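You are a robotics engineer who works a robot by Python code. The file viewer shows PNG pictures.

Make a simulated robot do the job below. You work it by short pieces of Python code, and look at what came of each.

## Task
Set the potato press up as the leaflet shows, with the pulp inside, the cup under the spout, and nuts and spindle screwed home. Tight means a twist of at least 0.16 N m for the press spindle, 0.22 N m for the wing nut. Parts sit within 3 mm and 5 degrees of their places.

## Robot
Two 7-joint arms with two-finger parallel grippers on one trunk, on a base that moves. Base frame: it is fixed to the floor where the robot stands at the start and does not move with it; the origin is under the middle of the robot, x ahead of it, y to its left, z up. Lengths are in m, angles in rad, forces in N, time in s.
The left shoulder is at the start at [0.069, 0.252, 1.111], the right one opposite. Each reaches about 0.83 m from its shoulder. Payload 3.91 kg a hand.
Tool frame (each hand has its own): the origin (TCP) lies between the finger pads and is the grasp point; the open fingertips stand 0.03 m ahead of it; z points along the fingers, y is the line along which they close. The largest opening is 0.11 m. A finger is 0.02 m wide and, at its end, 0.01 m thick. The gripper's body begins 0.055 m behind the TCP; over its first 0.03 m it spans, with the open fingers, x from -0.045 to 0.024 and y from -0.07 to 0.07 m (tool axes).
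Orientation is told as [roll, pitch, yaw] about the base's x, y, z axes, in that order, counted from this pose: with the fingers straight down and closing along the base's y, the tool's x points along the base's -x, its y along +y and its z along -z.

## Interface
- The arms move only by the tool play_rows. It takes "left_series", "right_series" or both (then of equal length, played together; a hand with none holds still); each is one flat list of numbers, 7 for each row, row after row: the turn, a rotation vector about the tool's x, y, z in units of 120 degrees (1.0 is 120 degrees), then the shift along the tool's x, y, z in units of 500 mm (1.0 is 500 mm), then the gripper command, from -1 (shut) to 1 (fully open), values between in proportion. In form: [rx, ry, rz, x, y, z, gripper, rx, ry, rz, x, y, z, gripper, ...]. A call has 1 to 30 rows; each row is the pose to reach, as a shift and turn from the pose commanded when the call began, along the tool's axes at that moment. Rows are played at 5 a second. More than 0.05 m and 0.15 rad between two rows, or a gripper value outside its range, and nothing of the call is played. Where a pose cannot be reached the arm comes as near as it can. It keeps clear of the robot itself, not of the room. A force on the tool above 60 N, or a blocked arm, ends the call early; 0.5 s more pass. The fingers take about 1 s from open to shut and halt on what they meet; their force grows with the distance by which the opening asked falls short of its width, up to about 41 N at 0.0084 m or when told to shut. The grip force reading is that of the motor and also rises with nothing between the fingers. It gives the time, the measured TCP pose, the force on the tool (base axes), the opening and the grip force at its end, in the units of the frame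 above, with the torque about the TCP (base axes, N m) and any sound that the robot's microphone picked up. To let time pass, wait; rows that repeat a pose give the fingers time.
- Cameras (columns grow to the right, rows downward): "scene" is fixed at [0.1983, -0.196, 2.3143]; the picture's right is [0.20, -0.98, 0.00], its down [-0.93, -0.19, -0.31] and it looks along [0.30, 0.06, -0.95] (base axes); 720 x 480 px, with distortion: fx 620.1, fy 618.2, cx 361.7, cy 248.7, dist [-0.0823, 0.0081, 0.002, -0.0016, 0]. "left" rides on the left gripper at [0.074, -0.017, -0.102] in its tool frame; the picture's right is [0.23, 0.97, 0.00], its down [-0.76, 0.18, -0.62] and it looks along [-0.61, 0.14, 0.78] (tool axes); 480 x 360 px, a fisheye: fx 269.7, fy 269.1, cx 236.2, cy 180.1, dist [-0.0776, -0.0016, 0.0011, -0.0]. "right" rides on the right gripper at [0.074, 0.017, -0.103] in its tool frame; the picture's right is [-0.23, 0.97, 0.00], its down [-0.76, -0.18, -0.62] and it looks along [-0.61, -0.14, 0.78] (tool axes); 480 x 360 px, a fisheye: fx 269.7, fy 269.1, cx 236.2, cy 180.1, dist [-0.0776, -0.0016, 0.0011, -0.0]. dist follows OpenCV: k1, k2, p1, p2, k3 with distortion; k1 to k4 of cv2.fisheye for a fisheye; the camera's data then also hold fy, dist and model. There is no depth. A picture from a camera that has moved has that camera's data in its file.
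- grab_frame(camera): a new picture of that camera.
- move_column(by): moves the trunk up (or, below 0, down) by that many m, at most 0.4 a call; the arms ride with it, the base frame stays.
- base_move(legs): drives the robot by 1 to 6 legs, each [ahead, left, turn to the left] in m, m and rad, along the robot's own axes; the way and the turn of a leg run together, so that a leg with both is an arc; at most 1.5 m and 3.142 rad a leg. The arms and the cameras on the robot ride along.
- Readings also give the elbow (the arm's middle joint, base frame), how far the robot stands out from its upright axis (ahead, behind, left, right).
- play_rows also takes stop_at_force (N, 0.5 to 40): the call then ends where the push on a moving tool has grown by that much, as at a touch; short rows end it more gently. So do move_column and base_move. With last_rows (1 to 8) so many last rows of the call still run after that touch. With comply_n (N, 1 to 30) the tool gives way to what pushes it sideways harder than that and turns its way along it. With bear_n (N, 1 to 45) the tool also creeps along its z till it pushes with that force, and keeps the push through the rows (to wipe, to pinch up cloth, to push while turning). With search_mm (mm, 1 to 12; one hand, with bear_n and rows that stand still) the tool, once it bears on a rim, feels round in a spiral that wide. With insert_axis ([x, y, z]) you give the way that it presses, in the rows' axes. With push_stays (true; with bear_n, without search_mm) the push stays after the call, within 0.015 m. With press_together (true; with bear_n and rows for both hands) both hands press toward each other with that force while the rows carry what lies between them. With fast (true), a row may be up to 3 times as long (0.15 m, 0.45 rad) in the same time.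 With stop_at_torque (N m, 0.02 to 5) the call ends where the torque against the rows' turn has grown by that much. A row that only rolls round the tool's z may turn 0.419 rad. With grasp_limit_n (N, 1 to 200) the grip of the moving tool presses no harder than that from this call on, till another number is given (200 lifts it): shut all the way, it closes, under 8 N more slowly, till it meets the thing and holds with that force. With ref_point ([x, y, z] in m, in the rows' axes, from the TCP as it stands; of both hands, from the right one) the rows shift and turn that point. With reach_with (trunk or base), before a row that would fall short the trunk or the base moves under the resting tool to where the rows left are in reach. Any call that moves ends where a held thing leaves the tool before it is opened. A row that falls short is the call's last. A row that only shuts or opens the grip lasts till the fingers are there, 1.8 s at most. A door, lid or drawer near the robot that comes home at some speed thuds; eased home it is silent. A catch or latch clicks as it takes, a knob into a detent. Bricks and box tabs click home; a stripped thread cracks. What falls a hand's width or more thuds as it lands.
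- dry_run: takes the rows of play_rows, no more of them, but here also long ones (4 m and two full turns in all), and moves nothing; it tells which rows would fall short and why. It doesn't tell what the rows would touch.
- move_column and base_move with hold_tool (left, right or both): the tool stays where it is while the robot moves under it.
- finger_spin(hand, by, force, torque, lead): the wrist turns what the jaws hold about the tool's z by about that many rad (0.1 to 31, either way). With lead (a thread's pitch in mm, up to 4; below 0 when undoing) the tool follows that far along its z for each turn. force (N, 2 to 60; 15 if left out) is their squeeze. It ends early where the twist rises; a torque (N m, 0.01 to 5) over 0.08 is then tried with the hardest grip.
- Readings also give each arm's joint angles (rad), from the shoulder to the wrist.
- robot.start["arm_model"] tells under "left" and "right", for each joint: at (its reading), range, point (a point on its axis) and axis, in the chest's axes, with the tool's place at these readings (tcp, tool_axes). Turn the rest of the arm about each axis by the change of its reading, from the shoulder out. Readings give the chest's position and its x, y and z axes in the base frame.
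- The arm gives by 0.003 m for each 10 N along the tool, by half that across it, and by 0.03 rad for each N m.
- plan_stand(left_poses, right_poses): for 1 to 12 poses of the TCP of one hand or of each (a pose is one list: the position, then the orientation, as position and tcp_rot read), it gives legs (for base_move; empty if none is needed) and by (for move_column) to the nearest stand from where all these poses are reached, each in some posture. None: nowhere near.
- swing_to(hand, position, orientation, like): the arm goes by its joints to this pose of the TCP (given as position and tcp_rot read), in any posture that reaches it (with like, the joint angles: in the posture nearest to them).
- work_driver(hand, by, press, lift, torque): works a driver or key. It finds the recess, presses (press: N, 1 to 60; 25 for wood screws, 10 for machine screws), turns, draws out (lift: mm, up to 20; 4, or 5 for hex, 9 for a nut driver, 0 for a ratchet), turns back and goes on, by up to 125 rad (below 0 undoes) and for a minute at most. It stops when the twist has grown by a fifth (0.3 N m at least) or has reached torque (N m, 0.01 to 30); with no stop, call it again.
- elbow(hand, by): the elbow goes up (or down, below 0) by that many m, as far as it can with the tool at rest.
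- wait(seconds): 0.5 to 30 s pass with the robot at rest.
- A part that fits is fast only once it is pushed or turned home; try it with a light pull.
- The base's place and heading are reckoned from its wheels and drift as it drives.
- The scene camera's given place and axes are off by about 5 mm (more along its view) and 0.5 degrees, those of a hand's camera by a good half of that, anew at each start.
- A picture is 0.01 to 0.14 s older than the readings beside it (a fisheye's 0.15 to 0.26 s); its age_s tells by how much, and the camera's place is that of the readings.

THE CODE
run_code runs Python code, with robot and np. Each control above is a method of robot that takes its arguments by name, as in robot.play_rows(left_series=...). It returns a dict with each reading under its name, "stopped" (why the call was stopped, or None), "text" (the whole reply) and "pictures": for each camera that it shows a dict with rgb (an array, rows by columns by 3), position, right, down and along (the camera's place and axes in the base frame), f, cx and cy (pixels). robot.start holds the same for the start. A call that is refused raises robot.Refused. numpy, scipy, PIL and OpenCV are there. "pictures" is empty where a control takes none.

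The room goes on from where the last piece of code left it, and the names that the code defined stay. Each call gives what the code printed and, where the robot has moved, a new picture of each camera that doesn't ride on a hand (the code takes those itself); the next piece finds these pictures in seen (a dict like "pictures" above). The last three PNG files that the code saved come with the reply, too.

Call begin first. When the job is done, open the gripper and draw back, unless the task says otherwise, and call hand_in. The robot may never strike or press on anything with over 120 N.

Request:
begin()

```text
The code runs in /workdir/runs/start0.
time_s: 0.0
left_position: [0.4325, 0.0204, 1.1265]
left_tcp_rot: [0.001, 0.0, 0.001]
left_contact_force: [0.3, 0.4, 0.5]
left_torque: [-0.01, 0.02, 0.01]
left_opening: 0.1099
left_grasp_force: 0.0
left_joint angles: [2.377, 0.253, -1.306, 1.656, -1.237, 1.871, -1.646]
left_elbow: [0.379, 0.306, 1.2177]
right_position: [0.3664, -0.2964, 1.1532]
right_tcp_rot: [0.002, -0.003, -0.002]
right_contact_force: [0.3, -0.3, 0.3]
right_torque: [0.03, 0.03, -0.05]
right_opening: 0.1102
right_grasp_force: 0.0
right_joint angles: [0.349, 2.286, 0.607, 2.066, 2.361, -1.524, 0.759]
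right_elbow: [0.1294, -0.4929, 1.3356]
trunk travel left (down, up): [-0.375, 0.139]
robot x, y, heading: [-0.0005, -0.0006, 0.0]
stands out: [0.482, 0.3, 0.372, 0.573]
chest position: [0.0507, 0.0002, 1.1216]
chest axes: [[0.8749, 0.0, -0.4843], [0.0, 1.0, 0.0], [0.4843, 0.0, 0.8749]]
at 0 s; pictures: scene
```

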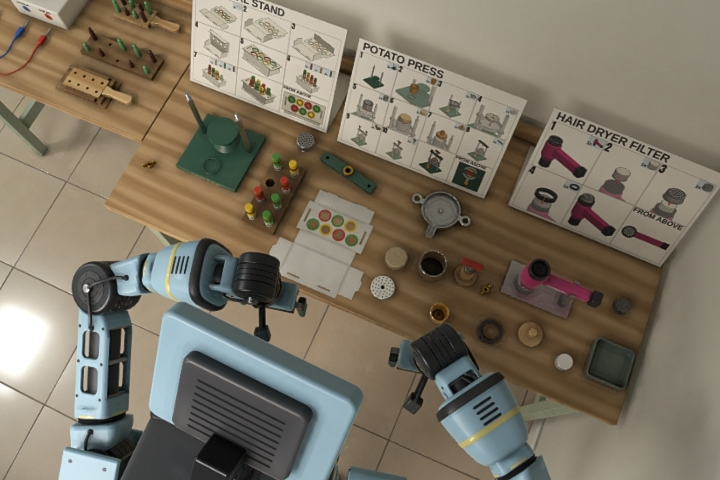

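```python
import cv2, json
from PIL import Image
print({k:(v if k not in('pictures',) else list(v.keys())) for k,v in robot.start.items()})
p=robot.start['pictures']['scene']
print({k:v for k,v in p.items() if k!='rgb'})
im=Image.fromarray(p['rgb']); im.resize((2160,1440),Image.LANCZOS).save('s0.png')
for c in ['left','right']:
    r=robot.grab_frame(camera=c)
    q=r['pictures'][c]
    print({k:v for k,v in q.items() if k!='rgb'})
    Image.fromarray(q['rgb']).resize((960,720),Image.LANCZOS).save(c+'.png')
```

```text
{'stopped': None, 'text': 'time_s: 0.0\nleft_position: [0.4325, 0.0204, 1.1265]\nleft_tcp_rot: [0.001, 0.0, 0.001]\nleft_contact_force: [0.3, 0.4, 0.5]\nleft_torque: [-0.01, 0.02, 0.01]\nleft_opening: 0.1099\nleft_grasp_force: 0.0\nleft_joint angles: [2.377, 0.253, -1.306, 1.656, -1.237, 1.871, -1.646]\nleft_elbow: [0.379, 0.306, 1.2177]\nright_position: [0.3664, -0.2964, 1.1532]\nright_tcp_rot: [0.002, -0.003, -0.002]\nright_contact_force: [0.3, -0.3, 0.3]\nright_torque: [0.03, 0.03, -0.05]\nright_opening: 0.1102\nright_grasp_force: 0.0\nright_joint angles: [0.349, 2.286, 0.607, 2.066, 2.361, -1.524, 0.759]\nright_elbow: [0.1294, -0.4929, 1.3356]\ntrunk travel left (down, up): [-0.375, 0.139]\nrobot x, y, heading: [-0.0005, -0.0006, 0.0]\nstands out: [0.482, 0.3, 0.372, 0.573]\nchest position: [0.0507, 0.0002, 1.1216]\nchest axes: [[0.8749, 0.0, -0.4843], [0.0, 1.0, 0.0], [0.4843, 0.0, 0.8749]]', 'time_s': 0.0, 'left_position': [0.4325, 0.0204, 1.1265], 'left_tcp_rot': [0.001, 0.0, 0.001], 'left_contact_force': [0.3, 0.4, 0.5], 'left_torque': [-0.01, 0.02, 0.01], 'left_opening': 0.1099, 'left_grasp_force': 0.0, 'left_joint angles': [2.377, 0.253, -1.306, 1.656, -1.237, 1.871, -1.646], 'left_elbow': [0.379, 0.306, 1.2177], 'right_position': [0.3664, -0.2964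, 1.1532], 'right_tcp_rot': [0.002, -0.003, -0.002], 'right_contact_force': [0.3, -0.3, 0.3], 'right_torque': [0.03, 0.03, -0.05], 'right_opening': 0.1102, 'right_grasp_force': 0.0, 'right_joint angles': [0.349, 2.286, 0.607, 2.066, 2.361, -1.524, 0.759], 'right_elbow': [0.1294, -0.4929, 1.3356], 'trunk travel left (down, up)': [-0.375, 0.139], 'robot x, y, heading': [-0.0005, -0.0006, 0.0], 'stands out': [0.482, 0.3, 0.372, 0.573], 'chest position': [0.0507, 0.0002, 1.1216], 'chest axes': [[0.8749, 0.0, -0.4843], [0.0, 1.0, 0.0], [0.4843, 0.0, 0.8749]], 'pictures': ['scene', 'right', 'left'], 'arm_model': {'left': {'at': [2.37679, 0.25237, -1.30551, 1.65614, -1.23709, 1.87099, -1.64602], 'range': [[-1.15192, 2.96706], [-0.40143, 2.56563], [-2.56563, 2.56563], [0.03491, 2.51327], [-2.86234, 2.86234], [-2.00713, 2.00713], [-3.00197, 3.00197]], 'point': [[0.02, 0.182, 0.0], [0.02, 0.252, 0.0], [0.0869, 0.2769, 0.0698], [0.2424, 0.307, 0.2432], [0.2546, 0.2185, 0.2939], [0.238, 0.0196, 0.3555], [0.2647, 0.0195, 0.3073]], 'axis': [[0.0, -1.0, 0.0], [-0.7216, 0.0, 0.6923], [-0.6704, -0.2496, -0.6987], [0.7416, -0.2538, -0.6209], [0.0794, 0.9523, -0.2945], [0.8722, 0.0767, 0.4831], [-0.4845, 0.0003, 0.8748]], 'slides': [False, False, False, False, False, False, False], 'tcp': [0.3301, 0.0195, 0.1892], 'tool_axes': [[-0.8748, -0.0015, -0.4845], [-0.0011, 1.0, -0.001], [0.4845, -0.0003, -0.8748]]}, 'right': {'at': [0.34976, 2.28551, 0.60685, 2.06647, 2.36213, -1.5242, 0.75974], 'range': [[-1.15192, 2.96706], [-0.40143, 2.56563], [-2.56563, 2.56563], [0.03491, 2.51327], [-2.86234, 2.86234], [-2.00713, 2.00713], [-3.00197, 3.00197]], 'point': [[0.02, -0.182, 0.0], [0.02, -0.252, 0.0], [-0.0024, -0.3274, 0.0615], [-0.036, -0.4921, 0.2255], [0.0314, -0.4391, 0.2821], [0.1684, -0.2954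, 0.347], [0.1951, -0.2954, 0.2989]], 'axis': [[0.0, -1.0, 0.0], [-0.9394, 0.0, -0.3427], [-0.2246, -0.7553, 0.6157], [-0.7484, 0.5384, 0.3874], [0.6558, 0.688, 0.3107], [0.6021, -0.7249, 0.3345], [0.4854, -0.0002, -0.8743]], 'slides': [False, False, False, False, False, False, False], 'tcp': [0.2606, -0.2954, 0.1809], 'tool_axes': [[-0.8743, -0.0001, -0.4854], [0.0, 1.0, -0.0003], [0.4854, -0.0002, -0.8743]]}}}
{'position': array([ 0.1983, -0.196 ,  2.3143]), 'right': array([ 0.1977, -0.9803,  0.    ]), 'down': array([-0.933 , -0.1882, -0.3069]), 'along': array([ 0.3008,  0.0607, -0.9518]), 'f': 620.1, 'cx': 361.7, 'cy': 248.7, 'fy': 618.2, 'dist': array([-0.0823,  0.0081,  0.002 , -0.0016,  0.    ]), 'model': 'radial', 'age_s': 0.088}
{'position': array([0.3591, 0.0015, 1.2288]), 'right': array([-2.303e-01,  9.731e-01,  3.000e-04]), 'down': array([0.7607, 0.1798, 0.6237]), 'along': array([ 0.6069,  0.1439, -0.7817]), 'f': 269.7, 'cx': 236.2, 'cy': 180.1, 'fy': 269.1, 'dist': array([-0.0776, -0.0016,  0.0011, -0.    ]), 'model': 'fisheye', 'age_s': 0.221}
{'position': array([ 0.2946, -0.2772,  1.2536]), 'right': array([0.2275, 0.9738, 0.0011]), 'down': array([ 0.7615, -0.1785,  0.6231]), 'along': array([ 0.6069, -0.141 , -0.7822]), 'f': 269.7, 'cx': 236.2, 'cy': 180.1, 'fy': 269.1, 'dist': array([-0.0776, -0.0016,  0.0011, -0.    ]), 'model': 'fisheye', 'age_s': 0.196}
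at 0 s; pictures: left.png, right.png
```

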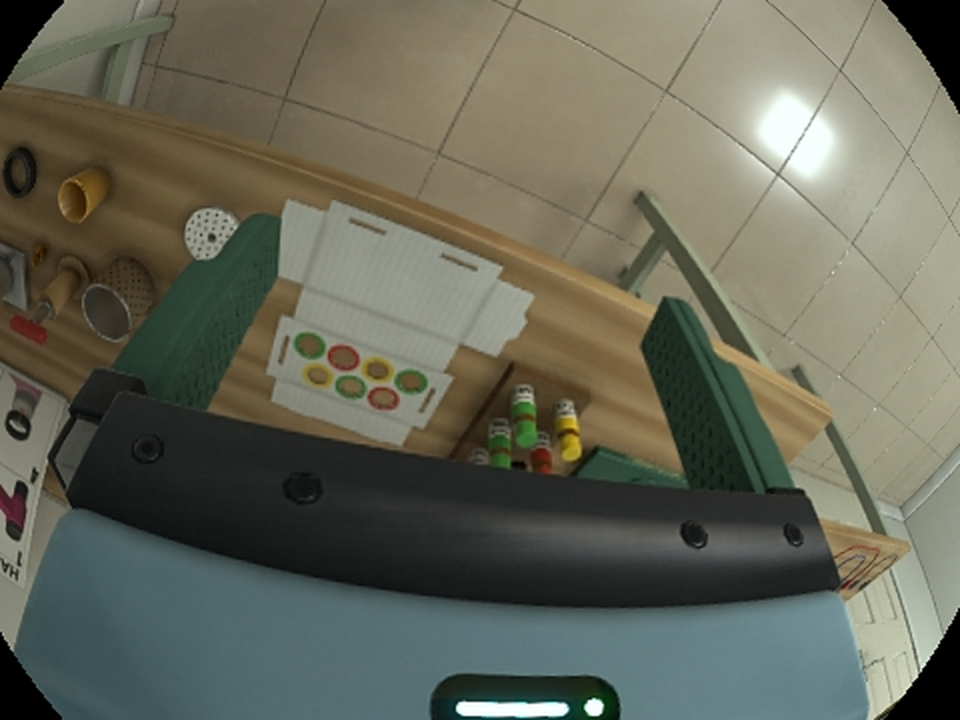

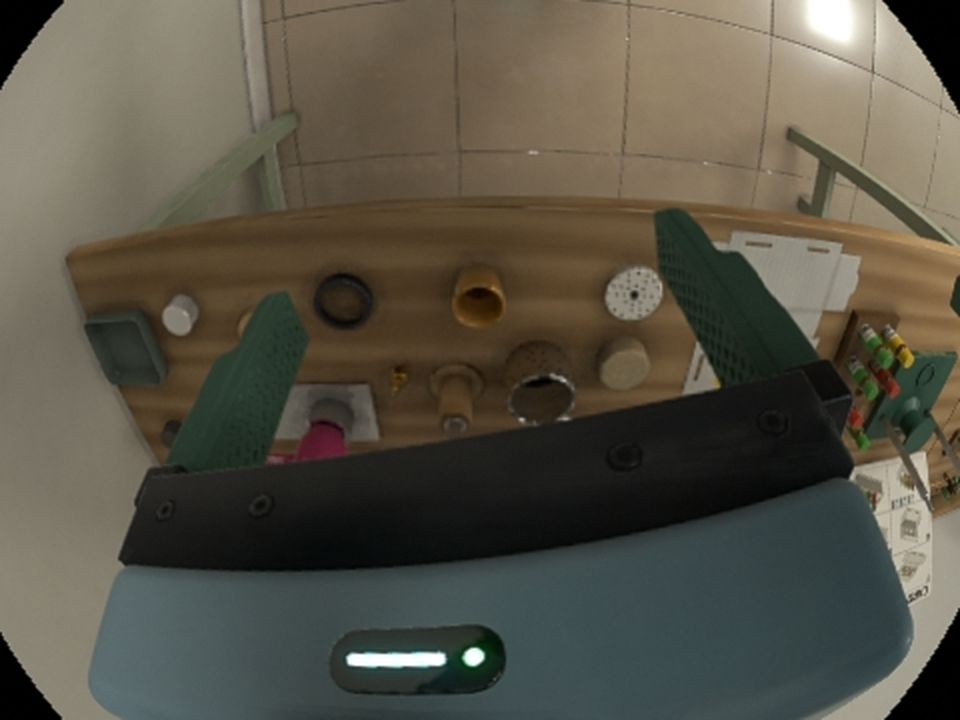

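View /workdir/runs/start0/s0.png

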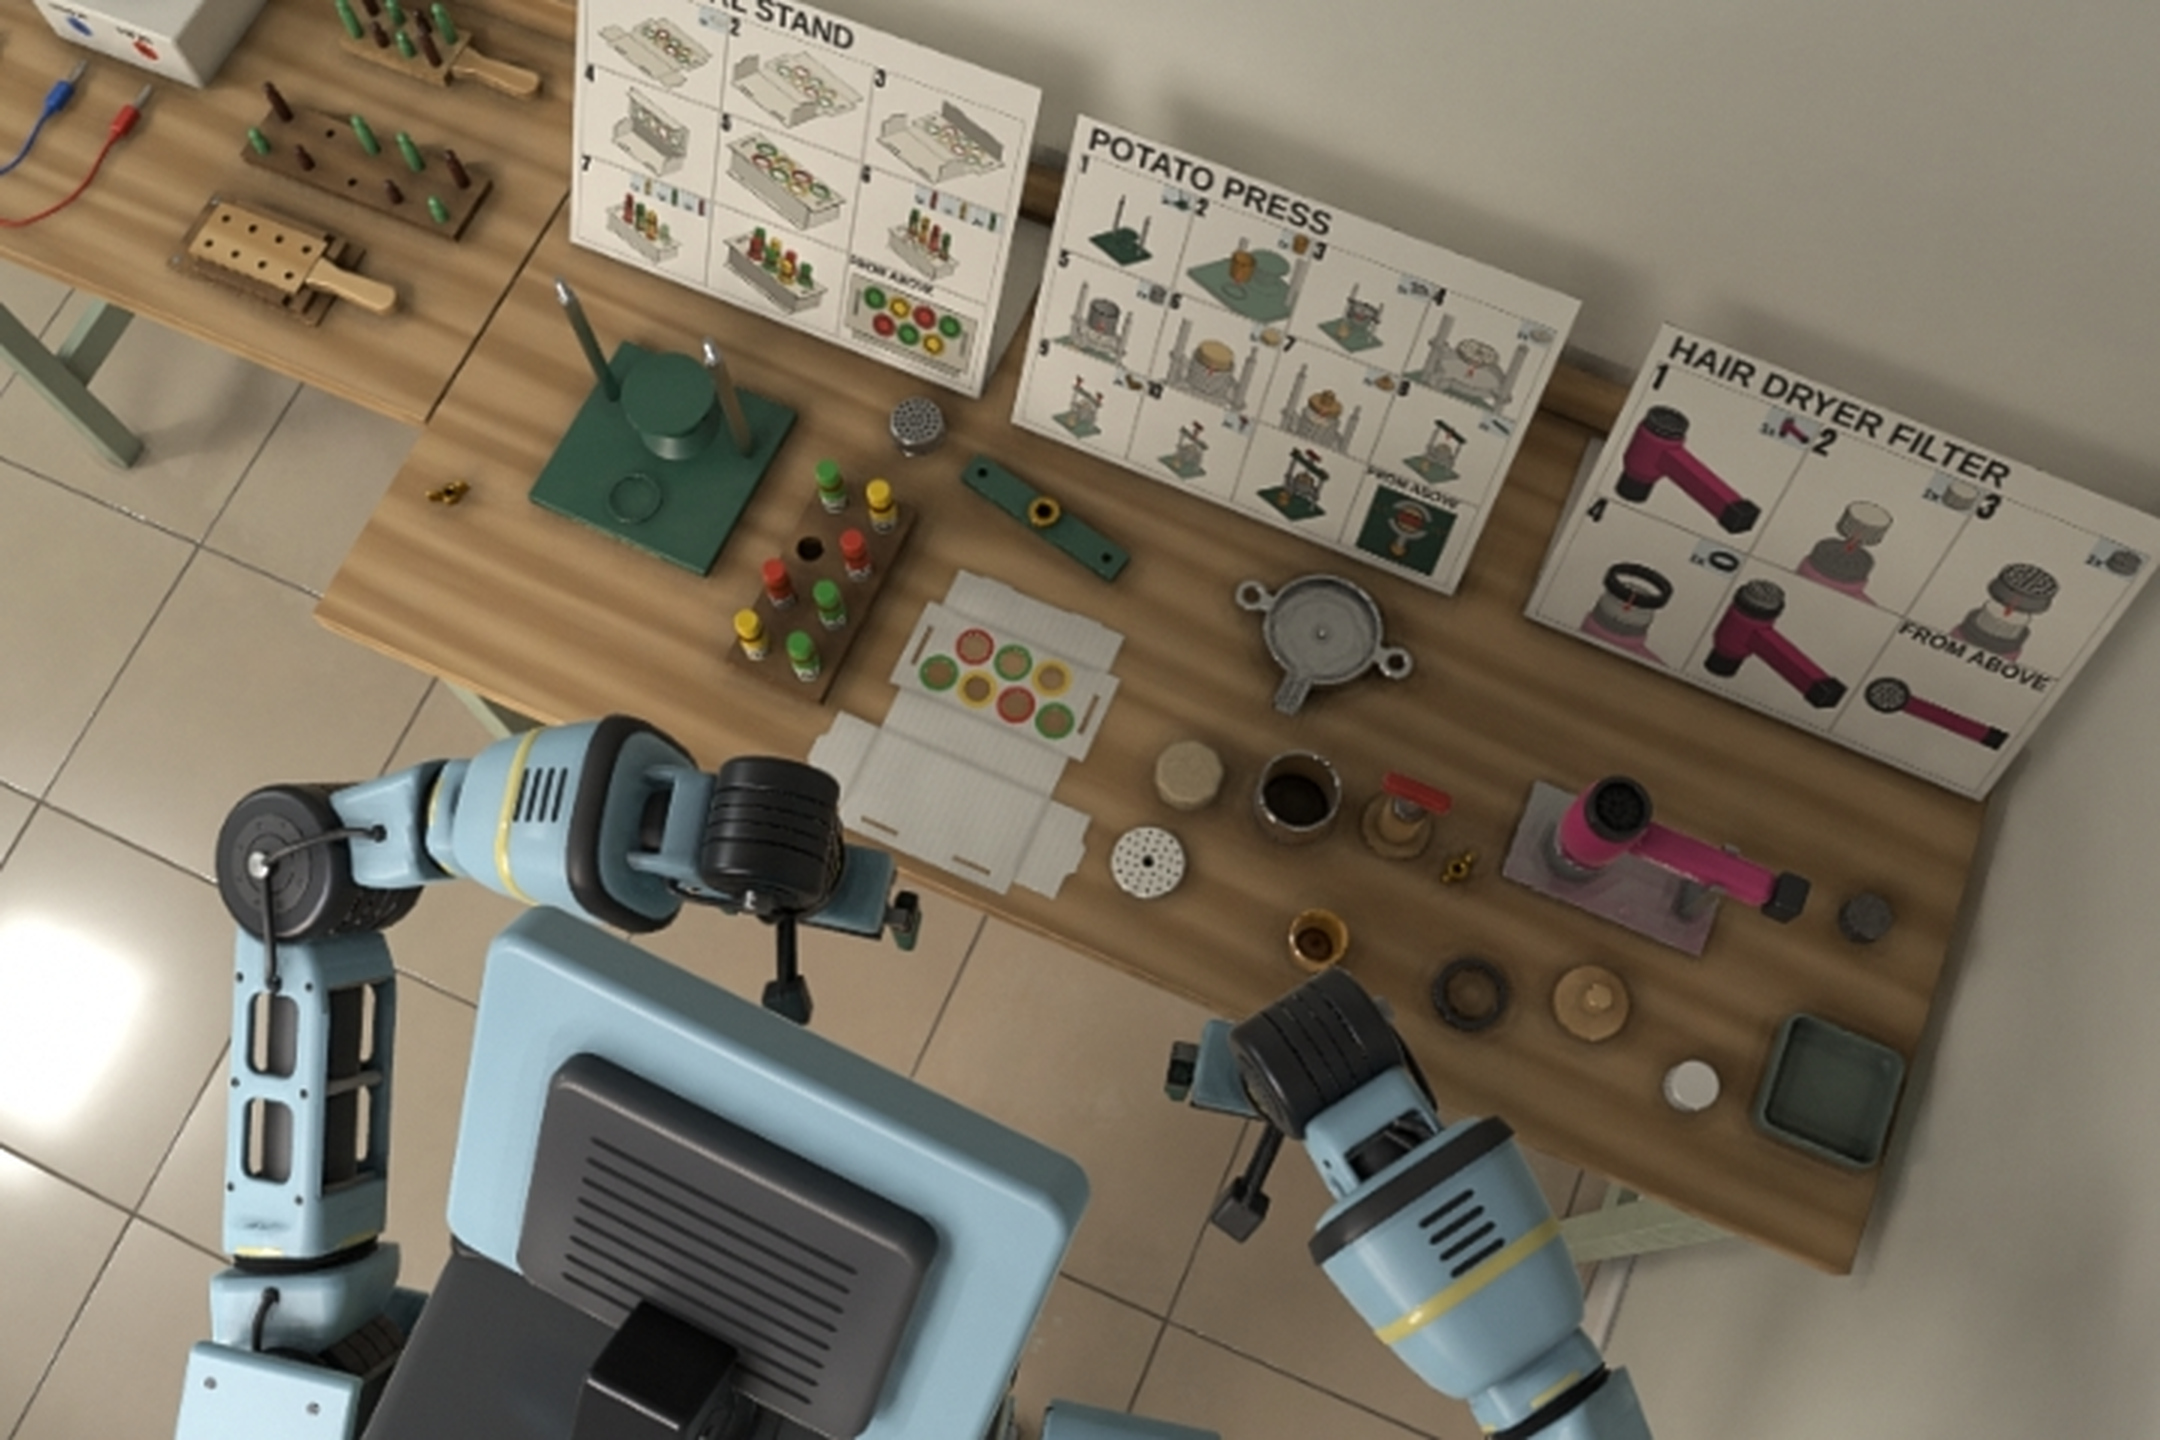

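```python
from scipy.spatial.transform import Rotation as Rot
R0=np.diag([-1.,1,-1])
def rpy2R(rpy): return Rot.from_euler('xyz',rpy).as_matrix()@R0
def R2rpy(R): return Rot.from_matrix(R@R0).as_euler('xyz')
def Kof(p): return np.array([[p['f'],0,p['cx']],[0,p['fy'],p['cy']],[0,0,1.]])
def Rc(p):
    M=np.stack([p['right'],p['down'],p['along']],1); u,s,vt=np.linalg.svd(M); return u@vt
def ray(p,uv):
    uv=np.array(uv,float).reshape(-1,1,2)
    if p['model']=='fisheye': n=cv2.fisheye.undistortPoints(uv,Kof(p),np.array(p['dist'],float))
    else: n=cv2.undistortPoints(uv,Kof(p),np.array(p['dist'],float))
    n=n.reshape(-1,2); d=np.c_[n,np.ones(len(n))]@Rc(p).T
    d/=np.linalg.norm(d,axis=1,keepdims=True)
    return d[0] if len(d)==1 else d
def proj(p,X):
    X=np.array(X,float).reshape(-1,3); c=(X-p['position'])@Rc(p)
    if p['model']=='fisheye':
        r=np.hypot(c[:,0],c[:,1]); th=np.arctan2(r,c[:,2]); k=p['dist']
        td=th*(1+k[0]*th**2+k[1]*th**4+k[2]*th**6+k[3]*th**8); s=td/np.maximum(r,1e-12)
        uv=np.c_[p['f']*c[:,0]*s+p['cx'],p['fy']*c[:,1]*s+p['cy']]
    else:
        uv,_=cv2.projectPoints(c,np.zeros(3),np.zeros(3),Kof(p),np.array(p['dist'],float)); uv=uv.reshape(-1,2)
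    return uv[0] if len(uv)==1 else uv
def onz(p,uv,z):
    d=ray(p,uv); o=np.array(p['position'])
    if d.ndim==1: return o+d*(z-o[2])/d[2]
    return o+d*((z-o[2])/d[:,2])[:,None]
def tri(obs):
    A=np.zeros((3,3));b=np.zeros(3)
    for p,uv in obs:
        d=ray(p,uv);M=np.eye(3)-np.outer(d,d);A+=M;b+=M@p['position']
    X=np.linalg.solve(A,b)
    return X,[np.round(proj(p,X)-uv,1).tolist() for p,uv in obs]
S0=robot.start['pictures']['scene'];R0p=robot.start['pictures']['right'];L0p=robot.start['pictures']['left']
np.set_printoptions(precision=4,suppress=True)
print(tri([(S0,(382.3,286.9)),(R0p,(317,147.3)),(L0p,(105.5,117.5))]))
print(tri([(S0,(616,424.5)),(R0p,(33,127))]))
print(tri([(S0,(439.3,312.5)),(R0p,(239,150.5)),(L0p,(36.5,100))]))
```

```text
(array([ 0.5793, -0.1796,  0.834 ]), [[3.5, 0.6], [3.3, 0.1], [1.6, -0.6]])
(array([ 0.364 , -0.7756,  0.8242]), [[0.1, -1.6], [-0.6, -1.3]])
(array([ 0.5349, -0.3217,  0.8714]), [[2.4, 0.3], [3.7, 1.6], [0.5, -2.4]])
at 0 s; pictures: none, as the robot has not moved
```

```python
pts={'leafBL':(338,141),'leafBR':(484,198),'base_c1':(176.5,165.5),'base_c2':(235.5,191),'base_c3':(265,137.5),'base_c4':(208,114),'wing1':(149,164),'wing2':(486,289),
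'bar':(348,171),'tray':(440,211),'pulp':(396,258),'basket':(433,266),'spindle':(465,275),'disc':(382.5,287),'cup':(439,314),'plunger':(530,335),
'tableFL':(105,204),'tableFR':(616,424),'tableBR':(661,265),'tableBL':(191,65),'mesh':(305,143),'rack1':(242,219),'rack2':(274,234),'rack3':(305,170)}
for k,v in pts.items(): print(k,onz(S0,v,0.82))
im=Image.fromarray(S0['rgb']).crop((330,30,540,205)).resize((1680,1400),Image.LANCZOS); im.save('a.png')
```

```text
leafBL [0.9576 0.0222 0.82  ]
leafBR [ 0.8708 -0.3865  0.82  ]
base_c1 [0.8028 0.4302 0.82  ]
base_c2 [0.7616 0.2549 0.82  ]
base_c3 [0.9296 0.2179 0.82  ]
base_c4 [0.9702 0.3907 0.82  ]
wing1 [0.7929 0.5049 0.82  ]
wing2 [ 0.6283 -0.4251  0.82  ]
bar [ 0.8757 -0.0224  0.82  ]
tray [ 0.8116 -0.2791  0.82  ]
pulp [ 0.6635 -0.1904  0.82  ]
basket [ 0.6611 -0.2854  0.82  ]
spindle [ 0.6538 -0.3681  0.82  ]
disc [ 0.5826 -0.1712  0.82  ]
cup [ 0.5426 -0.3201  0.82  ]
plunger [ 0.5345 -0.5476  0.82  ]
tableFL [0.6593 0.5851 0.82  ]
tableFR [ 0.362  -0.7773  0.82  ]
tableBR [ 0.7801 -0.8623  0.82  ]
tableBL [1.1151 0.4838 0.82  ]
mesh [0.9343 0.1079 0.82  ]
rack1 [0.6888 0.2178 0.82  ]
rack2 [0.6652 0.1267 0.82  ]
rack3 [0.8562 0.0897 0.82  ]
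at 0 s; pictures: a.png
```

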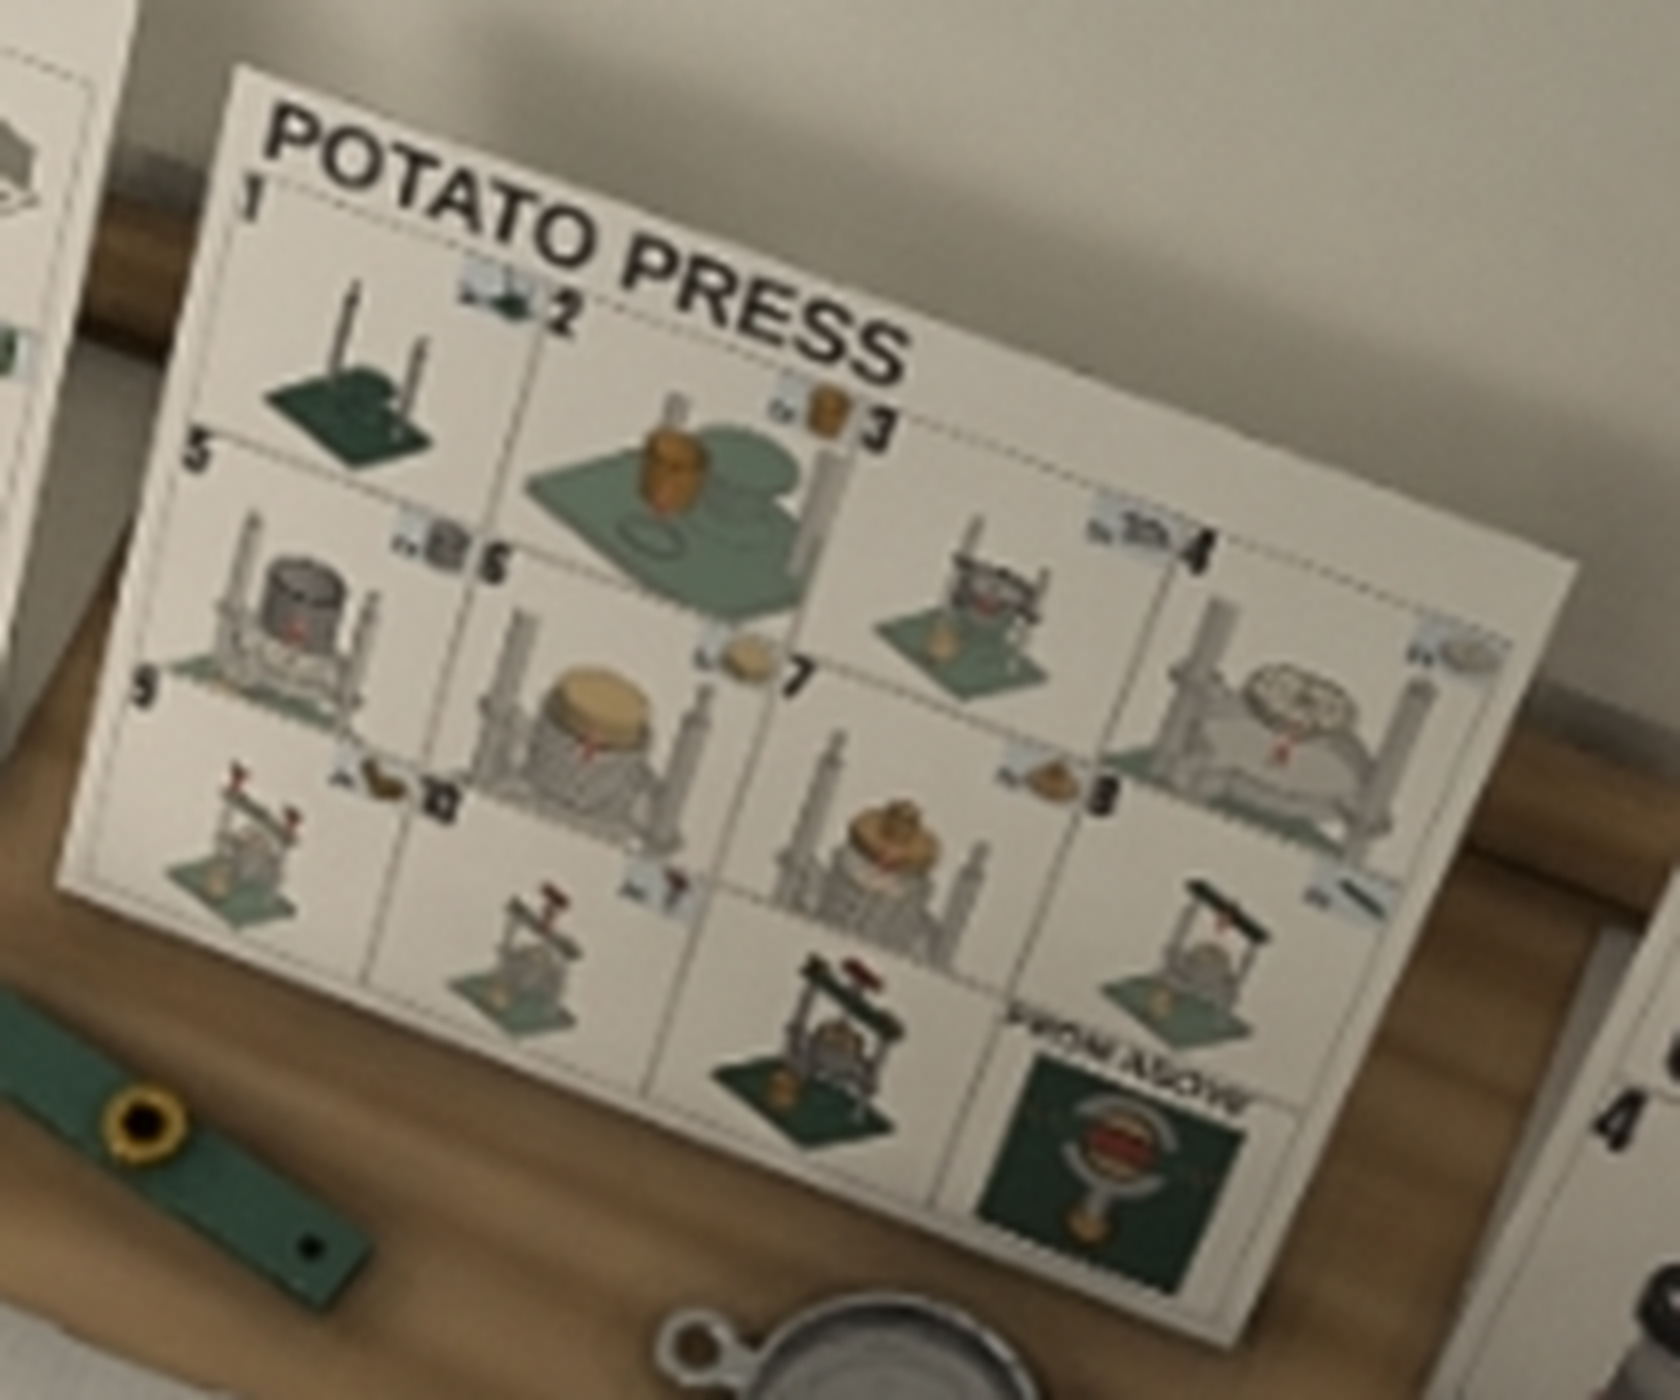

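```python
ST={}
def upd(r):
    for k,v in r.items():
        if k not in('pictures','text'): ST[k]=v
    return r
upd(robot.start)
GR={'left':1.0,'right':1.0}
def pose(h): return np.array(ST[h+'_position'],float),rpy2R(ST[h+'_tcp_rot'])
def g_of(w): return float(np.clip(w/0.11*2-1,-1,1))
def rows_for(h,wps,step=0.04,astep=0.13,start=None):
    p0,Ra=pose(h) if start is None else start
    rows=[];pc,Rcur,gc=p0,Ra,GR[h]
    for wp in wps:
        p,R=np.array(wp[0],float),wp[1]; g=wp[2] if len(wp)>2 and wp[2] is not None else gc
        if R is None: R=Rcur
        rv=Rot.from_matrix(Rcur.T@R).as_rotvec()
        n=max(1,int(np.ceil(max(np.linalg.norm(p-pc)/step,np.linalg.norm(rv)/astep)-1e-9)))
        for i in range(1,n+1):
            t=i/n; pp=pc+(p-pc)*t; RR=Rcur@Rot.from_rotvec(rv*t).as_matrix()
            rows.append((pp,RR,g))
        pc,Rcur,gc=p,R,g
    return rows
def flat(rows,p0,Ra):
    out=[]
    for pp,RR,g in rows:
        out+=list(Rot.from_matrix(Ra.T@RR).as_rotvec()/np.radians(120))+list(Ra.T@(pp-p0)/0.5)+[g]
    return [float(x) for x in out]
def show(r,h=None):
    hs=[h] if h else ['left','right']
    for h in hs:
        print(h,'p',r[h+'_position'],'rot',r[h+'_tcp_rot'],'F',r[h+'_contact_force'],'T',r[h+'_torque'],'op',r[h+'_opening'],'gf',r[h+'_grasp_force'],'q',r[h+'_joint angles'])
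    known=('time_s','left_','right_','trunk travel','robot x','stands out','chest ')
    extra=[l for l in r['text'].split('\n') if not l.startswith(known)]
    print('  t',r['time_s'],'stopped',r['stopped'],extra)
def path(h,wps,step=0.04,astep=0.13,quiet=False,**kw):
    rows=rows_for(h,wps,step,astep); p0,Ra=pose(h)
    while rows:
        ch=rows[:30];rows=rows[30:]
        r=upd(robot.play_rows(**{h+'_series':flat(ch,p0,Ra)},**kw)); GR[h]=ch[-1][2]
        p0,Ra=ch[-1][0],ch[-1][1]
        if r['stopped']: break
    if not quiet or r['stopped']: show(r,h)
    return r
def goto(h,p,R=None,g=None,**kw): return path(h,[(p,R,g)],**kw)
def dry(h,wps):
    p0,Ra=pose(h)
    r=robot.dry_run(**{h+'_series':flat([(np.array(w[0],float),w[1],GR[h]) for w in wps],p0,Ra)}); print(r['text']); return r
def grab(c):
    r=robot.grab_frame(camera=c); return r['pictures'][c]
def save(p,name,s=2,rot=False,crop=None):
    im=Image.fromarray(p['rgb'])
    if crop: im=im.crop(crop)
    im=im.resize((int(im.width*s),int(im.height*s)),Image.BICUBIC)
    if rot: im=im.rotate(180)
    im.save(name)
CAM={'left':np.array([0.074,-0.017,-0.102]),'right':np.array([0.074,0.017,-0.103])}
TH=np.radians(-12.3)
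def Rz(a): return Rot.from_euler('z',a).as_matrix()
def down(yaw): return rpy2R([0,0,yaw])
# leaflet geometry
BL=onz(S0,(338,141),.82);BR=onz(S0,(484,198),.82)
for z in [1.0,1.03,1.06,1.09,1.12]:
    a=onz(S0,(359.5,38),z);b=onz(S0,(527,100),z);print(z,a,b,np.linalg.norm(a-b),np.linalg.norm(BL-BR),np.linalg.norm(a-BL),(a-BL)@(BR-BL))
```

```text
1.0 [1.1645 0.0043 1.    ] [ 1.0702 -0.4332  1.    ] 0.4475556441278424 0.4177902516561752 0.27483807583145897 -0.01064518622746878
1.03 [ 1.1425 -0.0003  1.03  ] [ 1.0503 -0.4278  1.03  ] 0.4373398111187613 0.4177902516561752 0.2806768388091337 -0.006863397809788654
1.06 [ 1.1204 -0.0049  1.06  ] [ 1.0304 -0.4224  1.06  ] 0.4271239781096802 0.4177902516561752 0.2912690349018936 -0.0030816093921085374
1.09 [ 1.0984 -0.0094  1.09  ] [ 1.0105 -0.417   1.09  ] 0.4169081451005991 0.4177902516561752 0.30612163672813963 0.0007001790255716018
1.12 [ 1.0763 -0.014   1.12  ] [ 0.9906 -0.4116  1.12  ] 0.406692312091518 0.4177902516561752 0.3246504353688627 0.0044819674432517295
at 0 s; pictures: none, as the robot has not moved
```

```python
U=np.array([np.cos(TH),np.sin(TH),0]);V=np.array([-np.sin(TH),np.cos(TH),0]);Z=np.array([0,0,1.])
def uvz(u,v,z): return u*U+v*V+z*Z
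def tuv(p): return np.array([p@U,p@V,p[2]])
print('wall',tuv(onz(S0,(537,425),0.0)))
def drive_to(u,v,head=TH,**kw):
    x,y,h=ST['robot x, y, heading']; t=uvz(u,v,0)[:2]-np.array([x,y])
    dh=head-h
    legs=[]
    if abs(dh)>0.01: legs.append([0,0,float(dh)]); h=head
    a=np.array([[np.cos(h),np.sin(h)],[-np.sin(h),np.cos(h)]])@t
    legs.append([float(a[0]),float(a[1]),0])
    r=upd(robot.base_move(legs=legs,**kw)); show(r); print(r['robot x, y, heading'],r['stands out'],r['chest position']); return r
r=drive_to(0.12,0.08)
```

```text
wall [ 0.5574 -0.7045  0.    ]
left p [0.5618, -0.0165, 1.1256] rot [0.0, -0.001, -0.21] F [-0.5, -0.3, -0.9] T [0.0, 0.01, -0.01] op 0.1099 gf 0.1 q [2.377, 0.253, -1.306, 1.656, -1.237, 1.871, -1.646]
right p [0.4346, -0.3106, 1.152] rot [-0.001, 0.0, -0.21] F [-0.3, 0.2, 0.1] T [-0.02, -0.03, -0.01] op 0.1102 gf 0.1 q [0.349, 2.285, 0.607, 2.066, 2.361, -1.524, 0.759]
  t 2.5 stopped None []
[0.1376, 0.0564, -0.214] [0.483, 0.299, 0.373, 0.572] [0.1854, 0.0438, 1.1197]
at 3 s; pictures: scene
```

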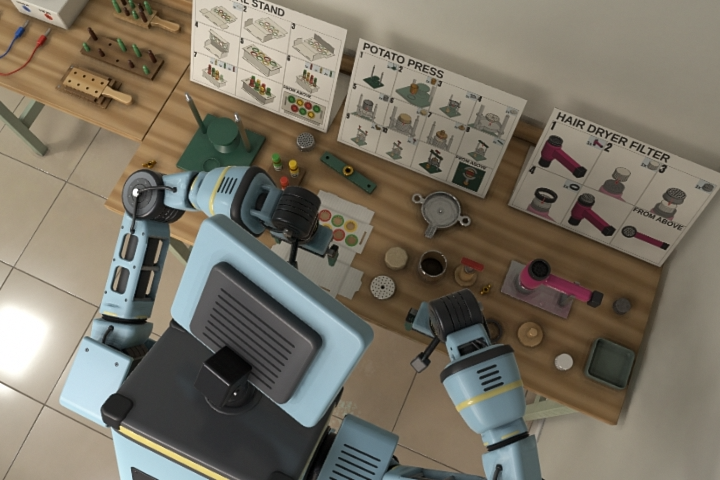

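```python
CR={'right':np.array([[-0.23,0.97,0],[-0.76,-0.18,-0.62],[-0.61,-0.14,0.78]]).T,'left':np.array([[0.23,0.97,0],[-0.76,0.18,-0.62],[-0.61,0.14,0.78]]).T}
for h,P in (('right',R0p),('left',L0p)):
    Rt=rpy2R(robot.start[h+'_tcp_rot']); CR[h]=Rt.T@Rc(P); CAM[h]=Rt.T@(P['position']-np.array(robot.start[h+'_position'])); print(CR[h],CAM[h])
def look(h,target,head,pitch,dist,vpix=120):
    # camera looks at target along heading, pitch below horizontal; target appears at row vpix
    d=np.array([np.cos(head)*np.cos(pitch),np.sin(head)*np.cos(pitch),-np.sin(pitch)])
    off=(180-vpix)/269.
    pa=pitch-off
    al=np.array([np.cos(head)*np.cos(pa),np.sin(head)*np.cos(pa),-np.sin(pa)])
    ri=np.array([-np.sin(head),np.cos(head),0]); dn=np.cross(al,ri)
    Rt=np.stack([ri,dn,al],1)@CR[h].T
    c=np.array(target)-d*dist
    return c-Rt@CAM[h],Rt
LC=uvz(1.005,0.016,0.955)
p,R=look('right',LC,TH,np.radians(35),0.30,110);print(tuv(p),R2rpy(R))
goto('left',uvz(0.48,0.38,1.2),down(TH))
dry('right',[(p,R)])
```

```text
[[-0.2255 -0.7637 -0.6049]
 [ 0.9742 -0.1758 -0.1413]
 [ 0.0016 -0.6211  0.7837]] [ 0.0715  0.0193 -0.1006]
[[ 0.2293 -0.7609 -0.607 ]
 [ 0.9733  0.1797  0.1425]
 [ 0.0007 -0.6235  0.7818]] [ 0.0734 -0.0187 -0.1023]
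[0.8749 0.0135 1.08  ] [-0.1359 -0.5346  0.0505]
left p [0.549, 0.2681, 1.1979] rot [-0.003, 0.001, -0.209] F [0.0, 0.6, -0.2] T [0.01, 0.01, 0.01] op 0.1099 gf 0.1 q [2.789, 1.038, -1.508, 1.969, -0.923, 2.018, -2.046]
  t 4.6 stopped None ["left joints allow a turn about the tool's z of: [0.873, -5.061]"]
right hand would fall short: row 1 (row 1: joint 2 at its end (1 is at the shoulder); short by 0.202 m and 0.279 rad; another posture of the arm reaches the last pose; with reach_with the robot looks for a place from which the rows are in reach)
at 5 s; pictures: scene
```

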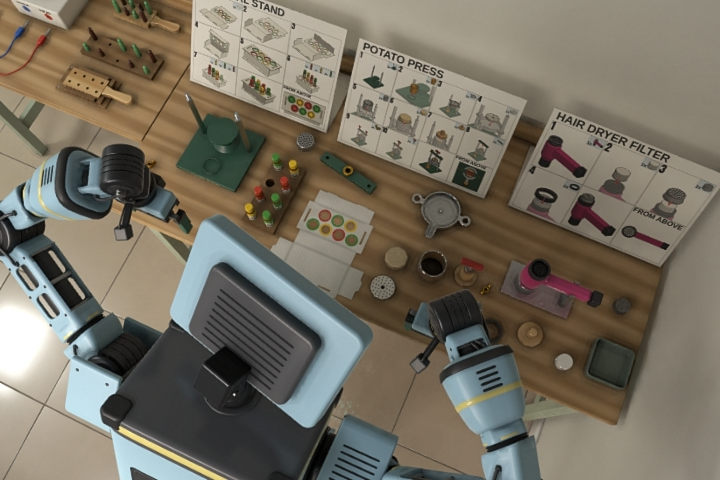

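```python
from scipy.optimize import least_squares
AM=robot.start['arm_model']
def chest():
    return np.array(ST['chest position']),np.array(ST['chest axes']).T
def fk(h,q,ch=None,full=False):
    m=AM[h];T=np.eye(4);pts=[]
    for i in range(7):
        a=np.array(m['axis'][i]);a=a/np.linalg.norm(a);pt=np.array(m['point'][i])
        pts.append(T[:3,:3]@pt+T[:3,3])
        Ri=Rot.from_rotvec(a*(q[i]-m['at'][i])).as_matrix();Ti=np.eye(4);Ti[:3,:3]=Ri;Ti[:3,3]=pt-Ri@pt;T=T@Ti
    p=T[:3,:3]@np.array(m['tcp'])+T[:3,3];R=T[:3,:3]@np.array(m['tool_axes']).T
    c,C=ch or chest()
    if full: return C@p+c,C@R,np.array(pts)@C.T+c
    return C@p+c,C@R
for h in('left','right'):
    p,R,pts=fk(h,ST[h+'_joint angles'],full=True);print(p,ST[h+'_position'],R2rpy(R),ST[h+'_tcp_rot'],pts[3],ST[h+'_elbow'])
def ik(h,p,R,q0,ch=None,w=0.02):
    rg=np.array(AM[h]['range']);mid=rg.mean(1);half=(rg[:,1]-rg[:,0])/2
    def f(q):
        pp,RR=fk(h,q,ch)
        return np.r_[(pp-p)*10,Rot.from_matrix(RR@R.T).as_rotvec()*3,w*((q-mid)/half)**3]
    s=least_squares(f,np.clip(q0,rg[:,0]+1e-3,rg[:,1]-1e-3),bounds=(rg[:,0],rg[:,1]),max_nfev=60)
    return s.x,np.linalg.norm(s.fun[:6]),np.min(np.minimum(s.x-rg[:,0],rg[:,1]-s.x))
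def iks(h,p,R,n=14,ch=None):
    rg=np.array(AM[h]['range']);rs=np.random.RandomState(0);out=[]
    for i in range(n):
        q,e,m=ik(h,p,R,rs.uniform(rg[:,0],rg[:,1])*0.8,ch)
        if e<0.02 and not any(np.abs(q-o[0]).max()<0.3 for o in out): out.append((q,e,m))
    for q,e,m in out: print(np.round(q,2),round(m,2),'elbow',np.round(tuv(fk(h,q,ch,True)[2][3]),2))
    return out
p,R=look('right',LC,TH,np.radians(35),0.30,110)
iks('right',p,R);print()
iks('right',uvz(0.65,-0.1,0.95),down(TH));
```

```text
[0.5477 0.2687 1.1975] [0.549, 0.2681, 1.1979] [-0.0015  0.0013 -0.2107] [-0.003, 0.001, -0.209] [0.4542 0.5222 1.2383] [0.4541, 0.5224, 1.2395]
[ 0.4319 -0.3102  1.1517] [0.4327, -0.3101, 1.1521] [ 0.0012 -0.0023 -0.2097] [-0.001, -0.001, -0.21] [ 0.1579 -0.453   1.3339] [0.1582, -0.4494, 1.3354]
[ 2.22 -0.   -1.33  0.62  1.14 -1.38  0.39] 0.4 elbow [ 0.52 -0.14  1.17]
[ 2.31  0.01 -1.59  0.62 -1.74  1.3  -2.72] 0.28 elbow [ 0.51 -0.14  1.18]
[ 2.13 -0.04 -0.99  0.62  0.82 -1.47  0.33] 0.36 elbow [ 0.52 -0.13  1.14]

[ 2.19  0.67 -1.64  1.71  1.66 -1.56  1.04] 0.45 elbow [ 0.47 -0.35  1.14]
[ 2.22  0.66 -1.68  1.71 -1.46  1.54 -2.1 ] 0.47 elbow [ 0.47 -0.35  1.15]
[-0.7   2.52  1.16  1.71 -1.3   1.35 -2.14] 0.04 elbow [ 0.46 -0.34  1.2 ]
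at 5 s; pictures: none, as the robot has not moved
```

```python
def swing(h,p,R,like):
    r=upd(robot.swing_to(hand=h,position=[float(x) for x in p],orientation=[float(x) for x in R2rpy(R)],like=[float(x) for x in like])); show(r,h); return r
pp=uvz(0.6,-0.1,1.15)
q,e,m=ik('right',pp,down(TH),[2.19,0.67,-1.64,1.71,1.66,-1.56,1.04]);print(q,e,m)
swing('right',pp,down(TH),q)
p,R=look('right',LC,TH,np.radians(35),0.30,110)
dry('right',[(p,R)])
```

```text
[ 2.577   0.6506 -1.5558  1.6646  2.0087 -1.8406  1.082 ] 0.00015673183540459006 0.16655405049268301
Traceback (most recent call last):
  File "code8", line 6, in <module>
    swing('right',pp,down(TH),q)
    ~~~~~^^^^^^^^^^^^^^^^^^^^^^^
  File "code8", line 3, in swing
    r=upd(robot.swing_to(hand=h,position=[float(x) for x in p],orientation=[float(x) for x in R2rpy(R)],like=[float(x) for x in like])); show(r,h); return r
          ~~~~~~~~~~~~~~^^^^^^^^^^^^^^^^^^^^^^^^^^^^^^^^^^^^^^^^^^^^^^^^^^^^^^^^^^^^^^^^^^^^^^^^^^^^^^^^^^^^^^^^^^^^^^^^^^^^^^^^^^^^^^
Refused: it found no way there; nothing moved
at 5 s; pictures: scene
```

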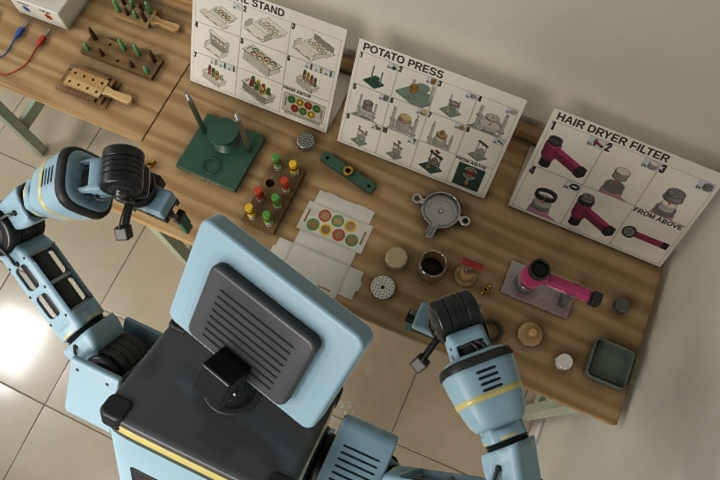

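```python
def jpath(h,q0,q1,n=11,pr=True):
    P=[fk(h,np.array(q0)+(np.array(q1)-np.array(q0))*t,full=True) for t in np.linspace(0,1,n)]
    pts=np.array([tuv(x[0]) for x in P]);el=np.array([tuv(x[2][3]) for x in P])
    a,b=pts[0],pts[-1];d=b-a;t=np.clip((pts-a)@d/max(d@d,1e-9),0,1);dev=np.linalg.norm(pts-a-t[:,None]*d,axis=1).max()
    sink=min(a[2],b[2])-pts[:,2].min()
    if pr: print(np.c_[pts,el].round(2))
    return dev,sink
q0=ST['right_joint angles']
print(jpath('right',q0,q))
for (u,v,z) in [(0.4,-0.35,1.1),(0.35,-0.45,1.1),(0.45,-0.4,1.05),(0.3,-0.5,1.05),(0.5,-0.3,1.05)]:
    q,e,m=ik('right',uvz(u,v,z),down(TH),[2.19,1.2,-1.64,1.71,1.66,-1.56,1.04]);print((u,v,z),q.round(2),round(e,3),round(m,2),jpath('right',q0,q,pr=False))
```

```text
[[ 0.49 -0.21  1.15  0.25 -0.41  1.33]
 [ 0.48 -0.27  1.16  0.21 -0.45  1.29]
 [ 0.48 -0.32  1.15  0.18 -0.48  1.24]
 [ 0.48 -0.34  1.13  0.18 -0.49  1.19]
 [ 0.5  -0.34  1.11  0.2  -0.5   1.14]
 [ 0.52 -0.31  1.09  0.25 -0.5   1.1 ]
 [ 0.55 -0.27  1.09  0.3  -0.48  1.09]
 [ 0.57 -0.22  1.09  0.35 -0.46  1.1 ]
 [ 0.59 -0.17  1.11  0.4  -0.43  1.13]
 [ 0.6  -0.13  1.13  0.43 -0.39  1.18]
 [ 0.6  -0.1   1.15  0.44 -0.35  1.25]]
(np.float64(0.13329071914781274), np.float64(0.061182900589278555))
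(0.4, -0.35, 1.1) [ 1.16  2.12 -0.29  2.25  2.18 -1.61  0.44] 0.0 0.26 (np.float64(0.02052419255268159), np.float64(0.0))
(0.35, -0.45, 1.1) [ 1.46  2.25 -0.69  2.1   2.08 -1.68  0.05] 0.0 0.31 (np.float64(0.04222722386974593), np.float64(0.0))
(0.45, -0.4, 1.05) [ 0.98  2.05 -0.36  2.1   2.02 -1.49  0.31] 0.0 0.41 (np.float64(0.025182208767390694), np.float64(0.0))
(0.3, -0.5, 1.05) [ 1.66  2.34 -1.02  2.1   1.94 -1.63 -0.15] 0.0 0.22 (np.float64(0.07099782260181382), np.float64(0.0))
(0.5, -0.3, 1.05) [ 2.26  1.38 -1.33  2.14  1.83 -1.9   0.81] 0.0 0.11 (np.float64(0.09805168250418755), np.float64(0.003580563959515226))
at 5 s; pictures: none, as the robot has not moved
```

```python
pp=uvz(0.58,-0.2,1.08)
q,e,m=ik('right',pp,down(TH),[2.19,0.67,-1.64,1.71,1.66,-1.56,1.04]);print(q,e,m,jpath('right',q0,q))
swing('right',pp,down(TH),q)
p,R=look('right',LC,TH,np.radians(35),0.30,110)
dry('right',[(p,R)])
```

```text
[[ 0.49 -0.21  1.15  0.25 -0.41  1.33]
 [ 0.48 -0.27  1.16  0.21 -0.44  1.3 ]
 [ 0.47 -0.31  1.15  0.18 -0.47  1.26]
 [ 0.47 -0.34  1.13  0.17 -0.49  1.22]
 [ 0.48 -0.35  1.1   0.18 -0.5   1.17]
 [ 0.49 -0.34  1.08  0.2  -0.5   1.13]
 [ 0.51 -0.31  1.06  0.24 -0.5   1.11]
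 [ 0.53 -0.28  1.06  0.28 -0.49  1.1 ]
 [ 0.55 -0.25  1.06  0.33 -0.47  1.12]
 [ 0.57 -0.22  1.06  0.36 -0.45  1.15]
 [ 0.58 -0.2   1.08  0.39 -0.43  1.19]]
[ 2.4535  0.9751 -1.5542  1.8939  1.8822 -1.8109  0.963 ] 0.00013666813828008934 0.19622424375066871 (np.float64(0.14544519878915027), np.float64(0.024749288309023232))
right p [0.5247, -0.3195, 1.0806] rot [0.0, 0.001, -0.213] F [-0.1, 0.1, 0.0] T [-0.02, 0.02, 0.0] op 0.1102 gf 0.1 q [2.377, 0.976, -1.473, 1.901, 1.855, -1.843, 0.976]
  t 9.7 stopped None []
every row is in reach
at 10 s; pictures: scene
```

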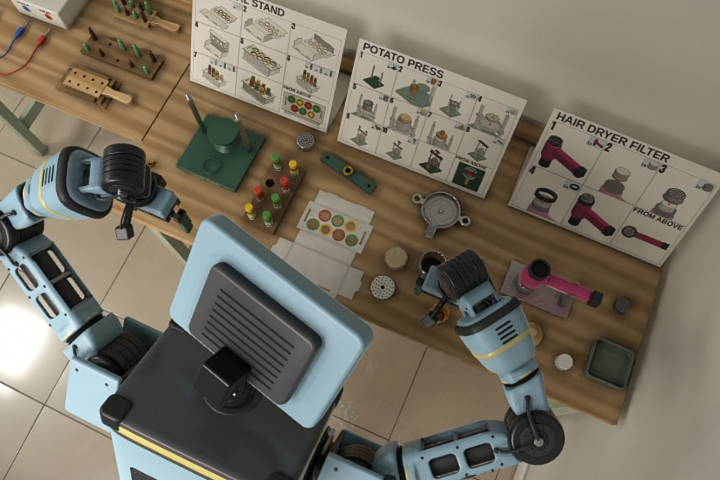

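```python
goto('right',p,R)
robot.wait(seconds=0.5)
A=grab('right');save(A,'a.png',3,rot=True)
```

```text
right p [0.8598, -0.1726, 1.0793] rot [-0.136, -0.536, 0.045] F [0.3, 0.3, 0.2] T [-0.02, -0.03, -0.01] op 0.1102 gf 0.0 q [2.283, 0.007, -1.538, 0.621, 1.339, -1.312, 0.422]
  t 12.5 stopped None ["right joints allow a turn about the tool's z of: [2.618, -3.316]"]
at 13 s; pictures: scene, a.png
```

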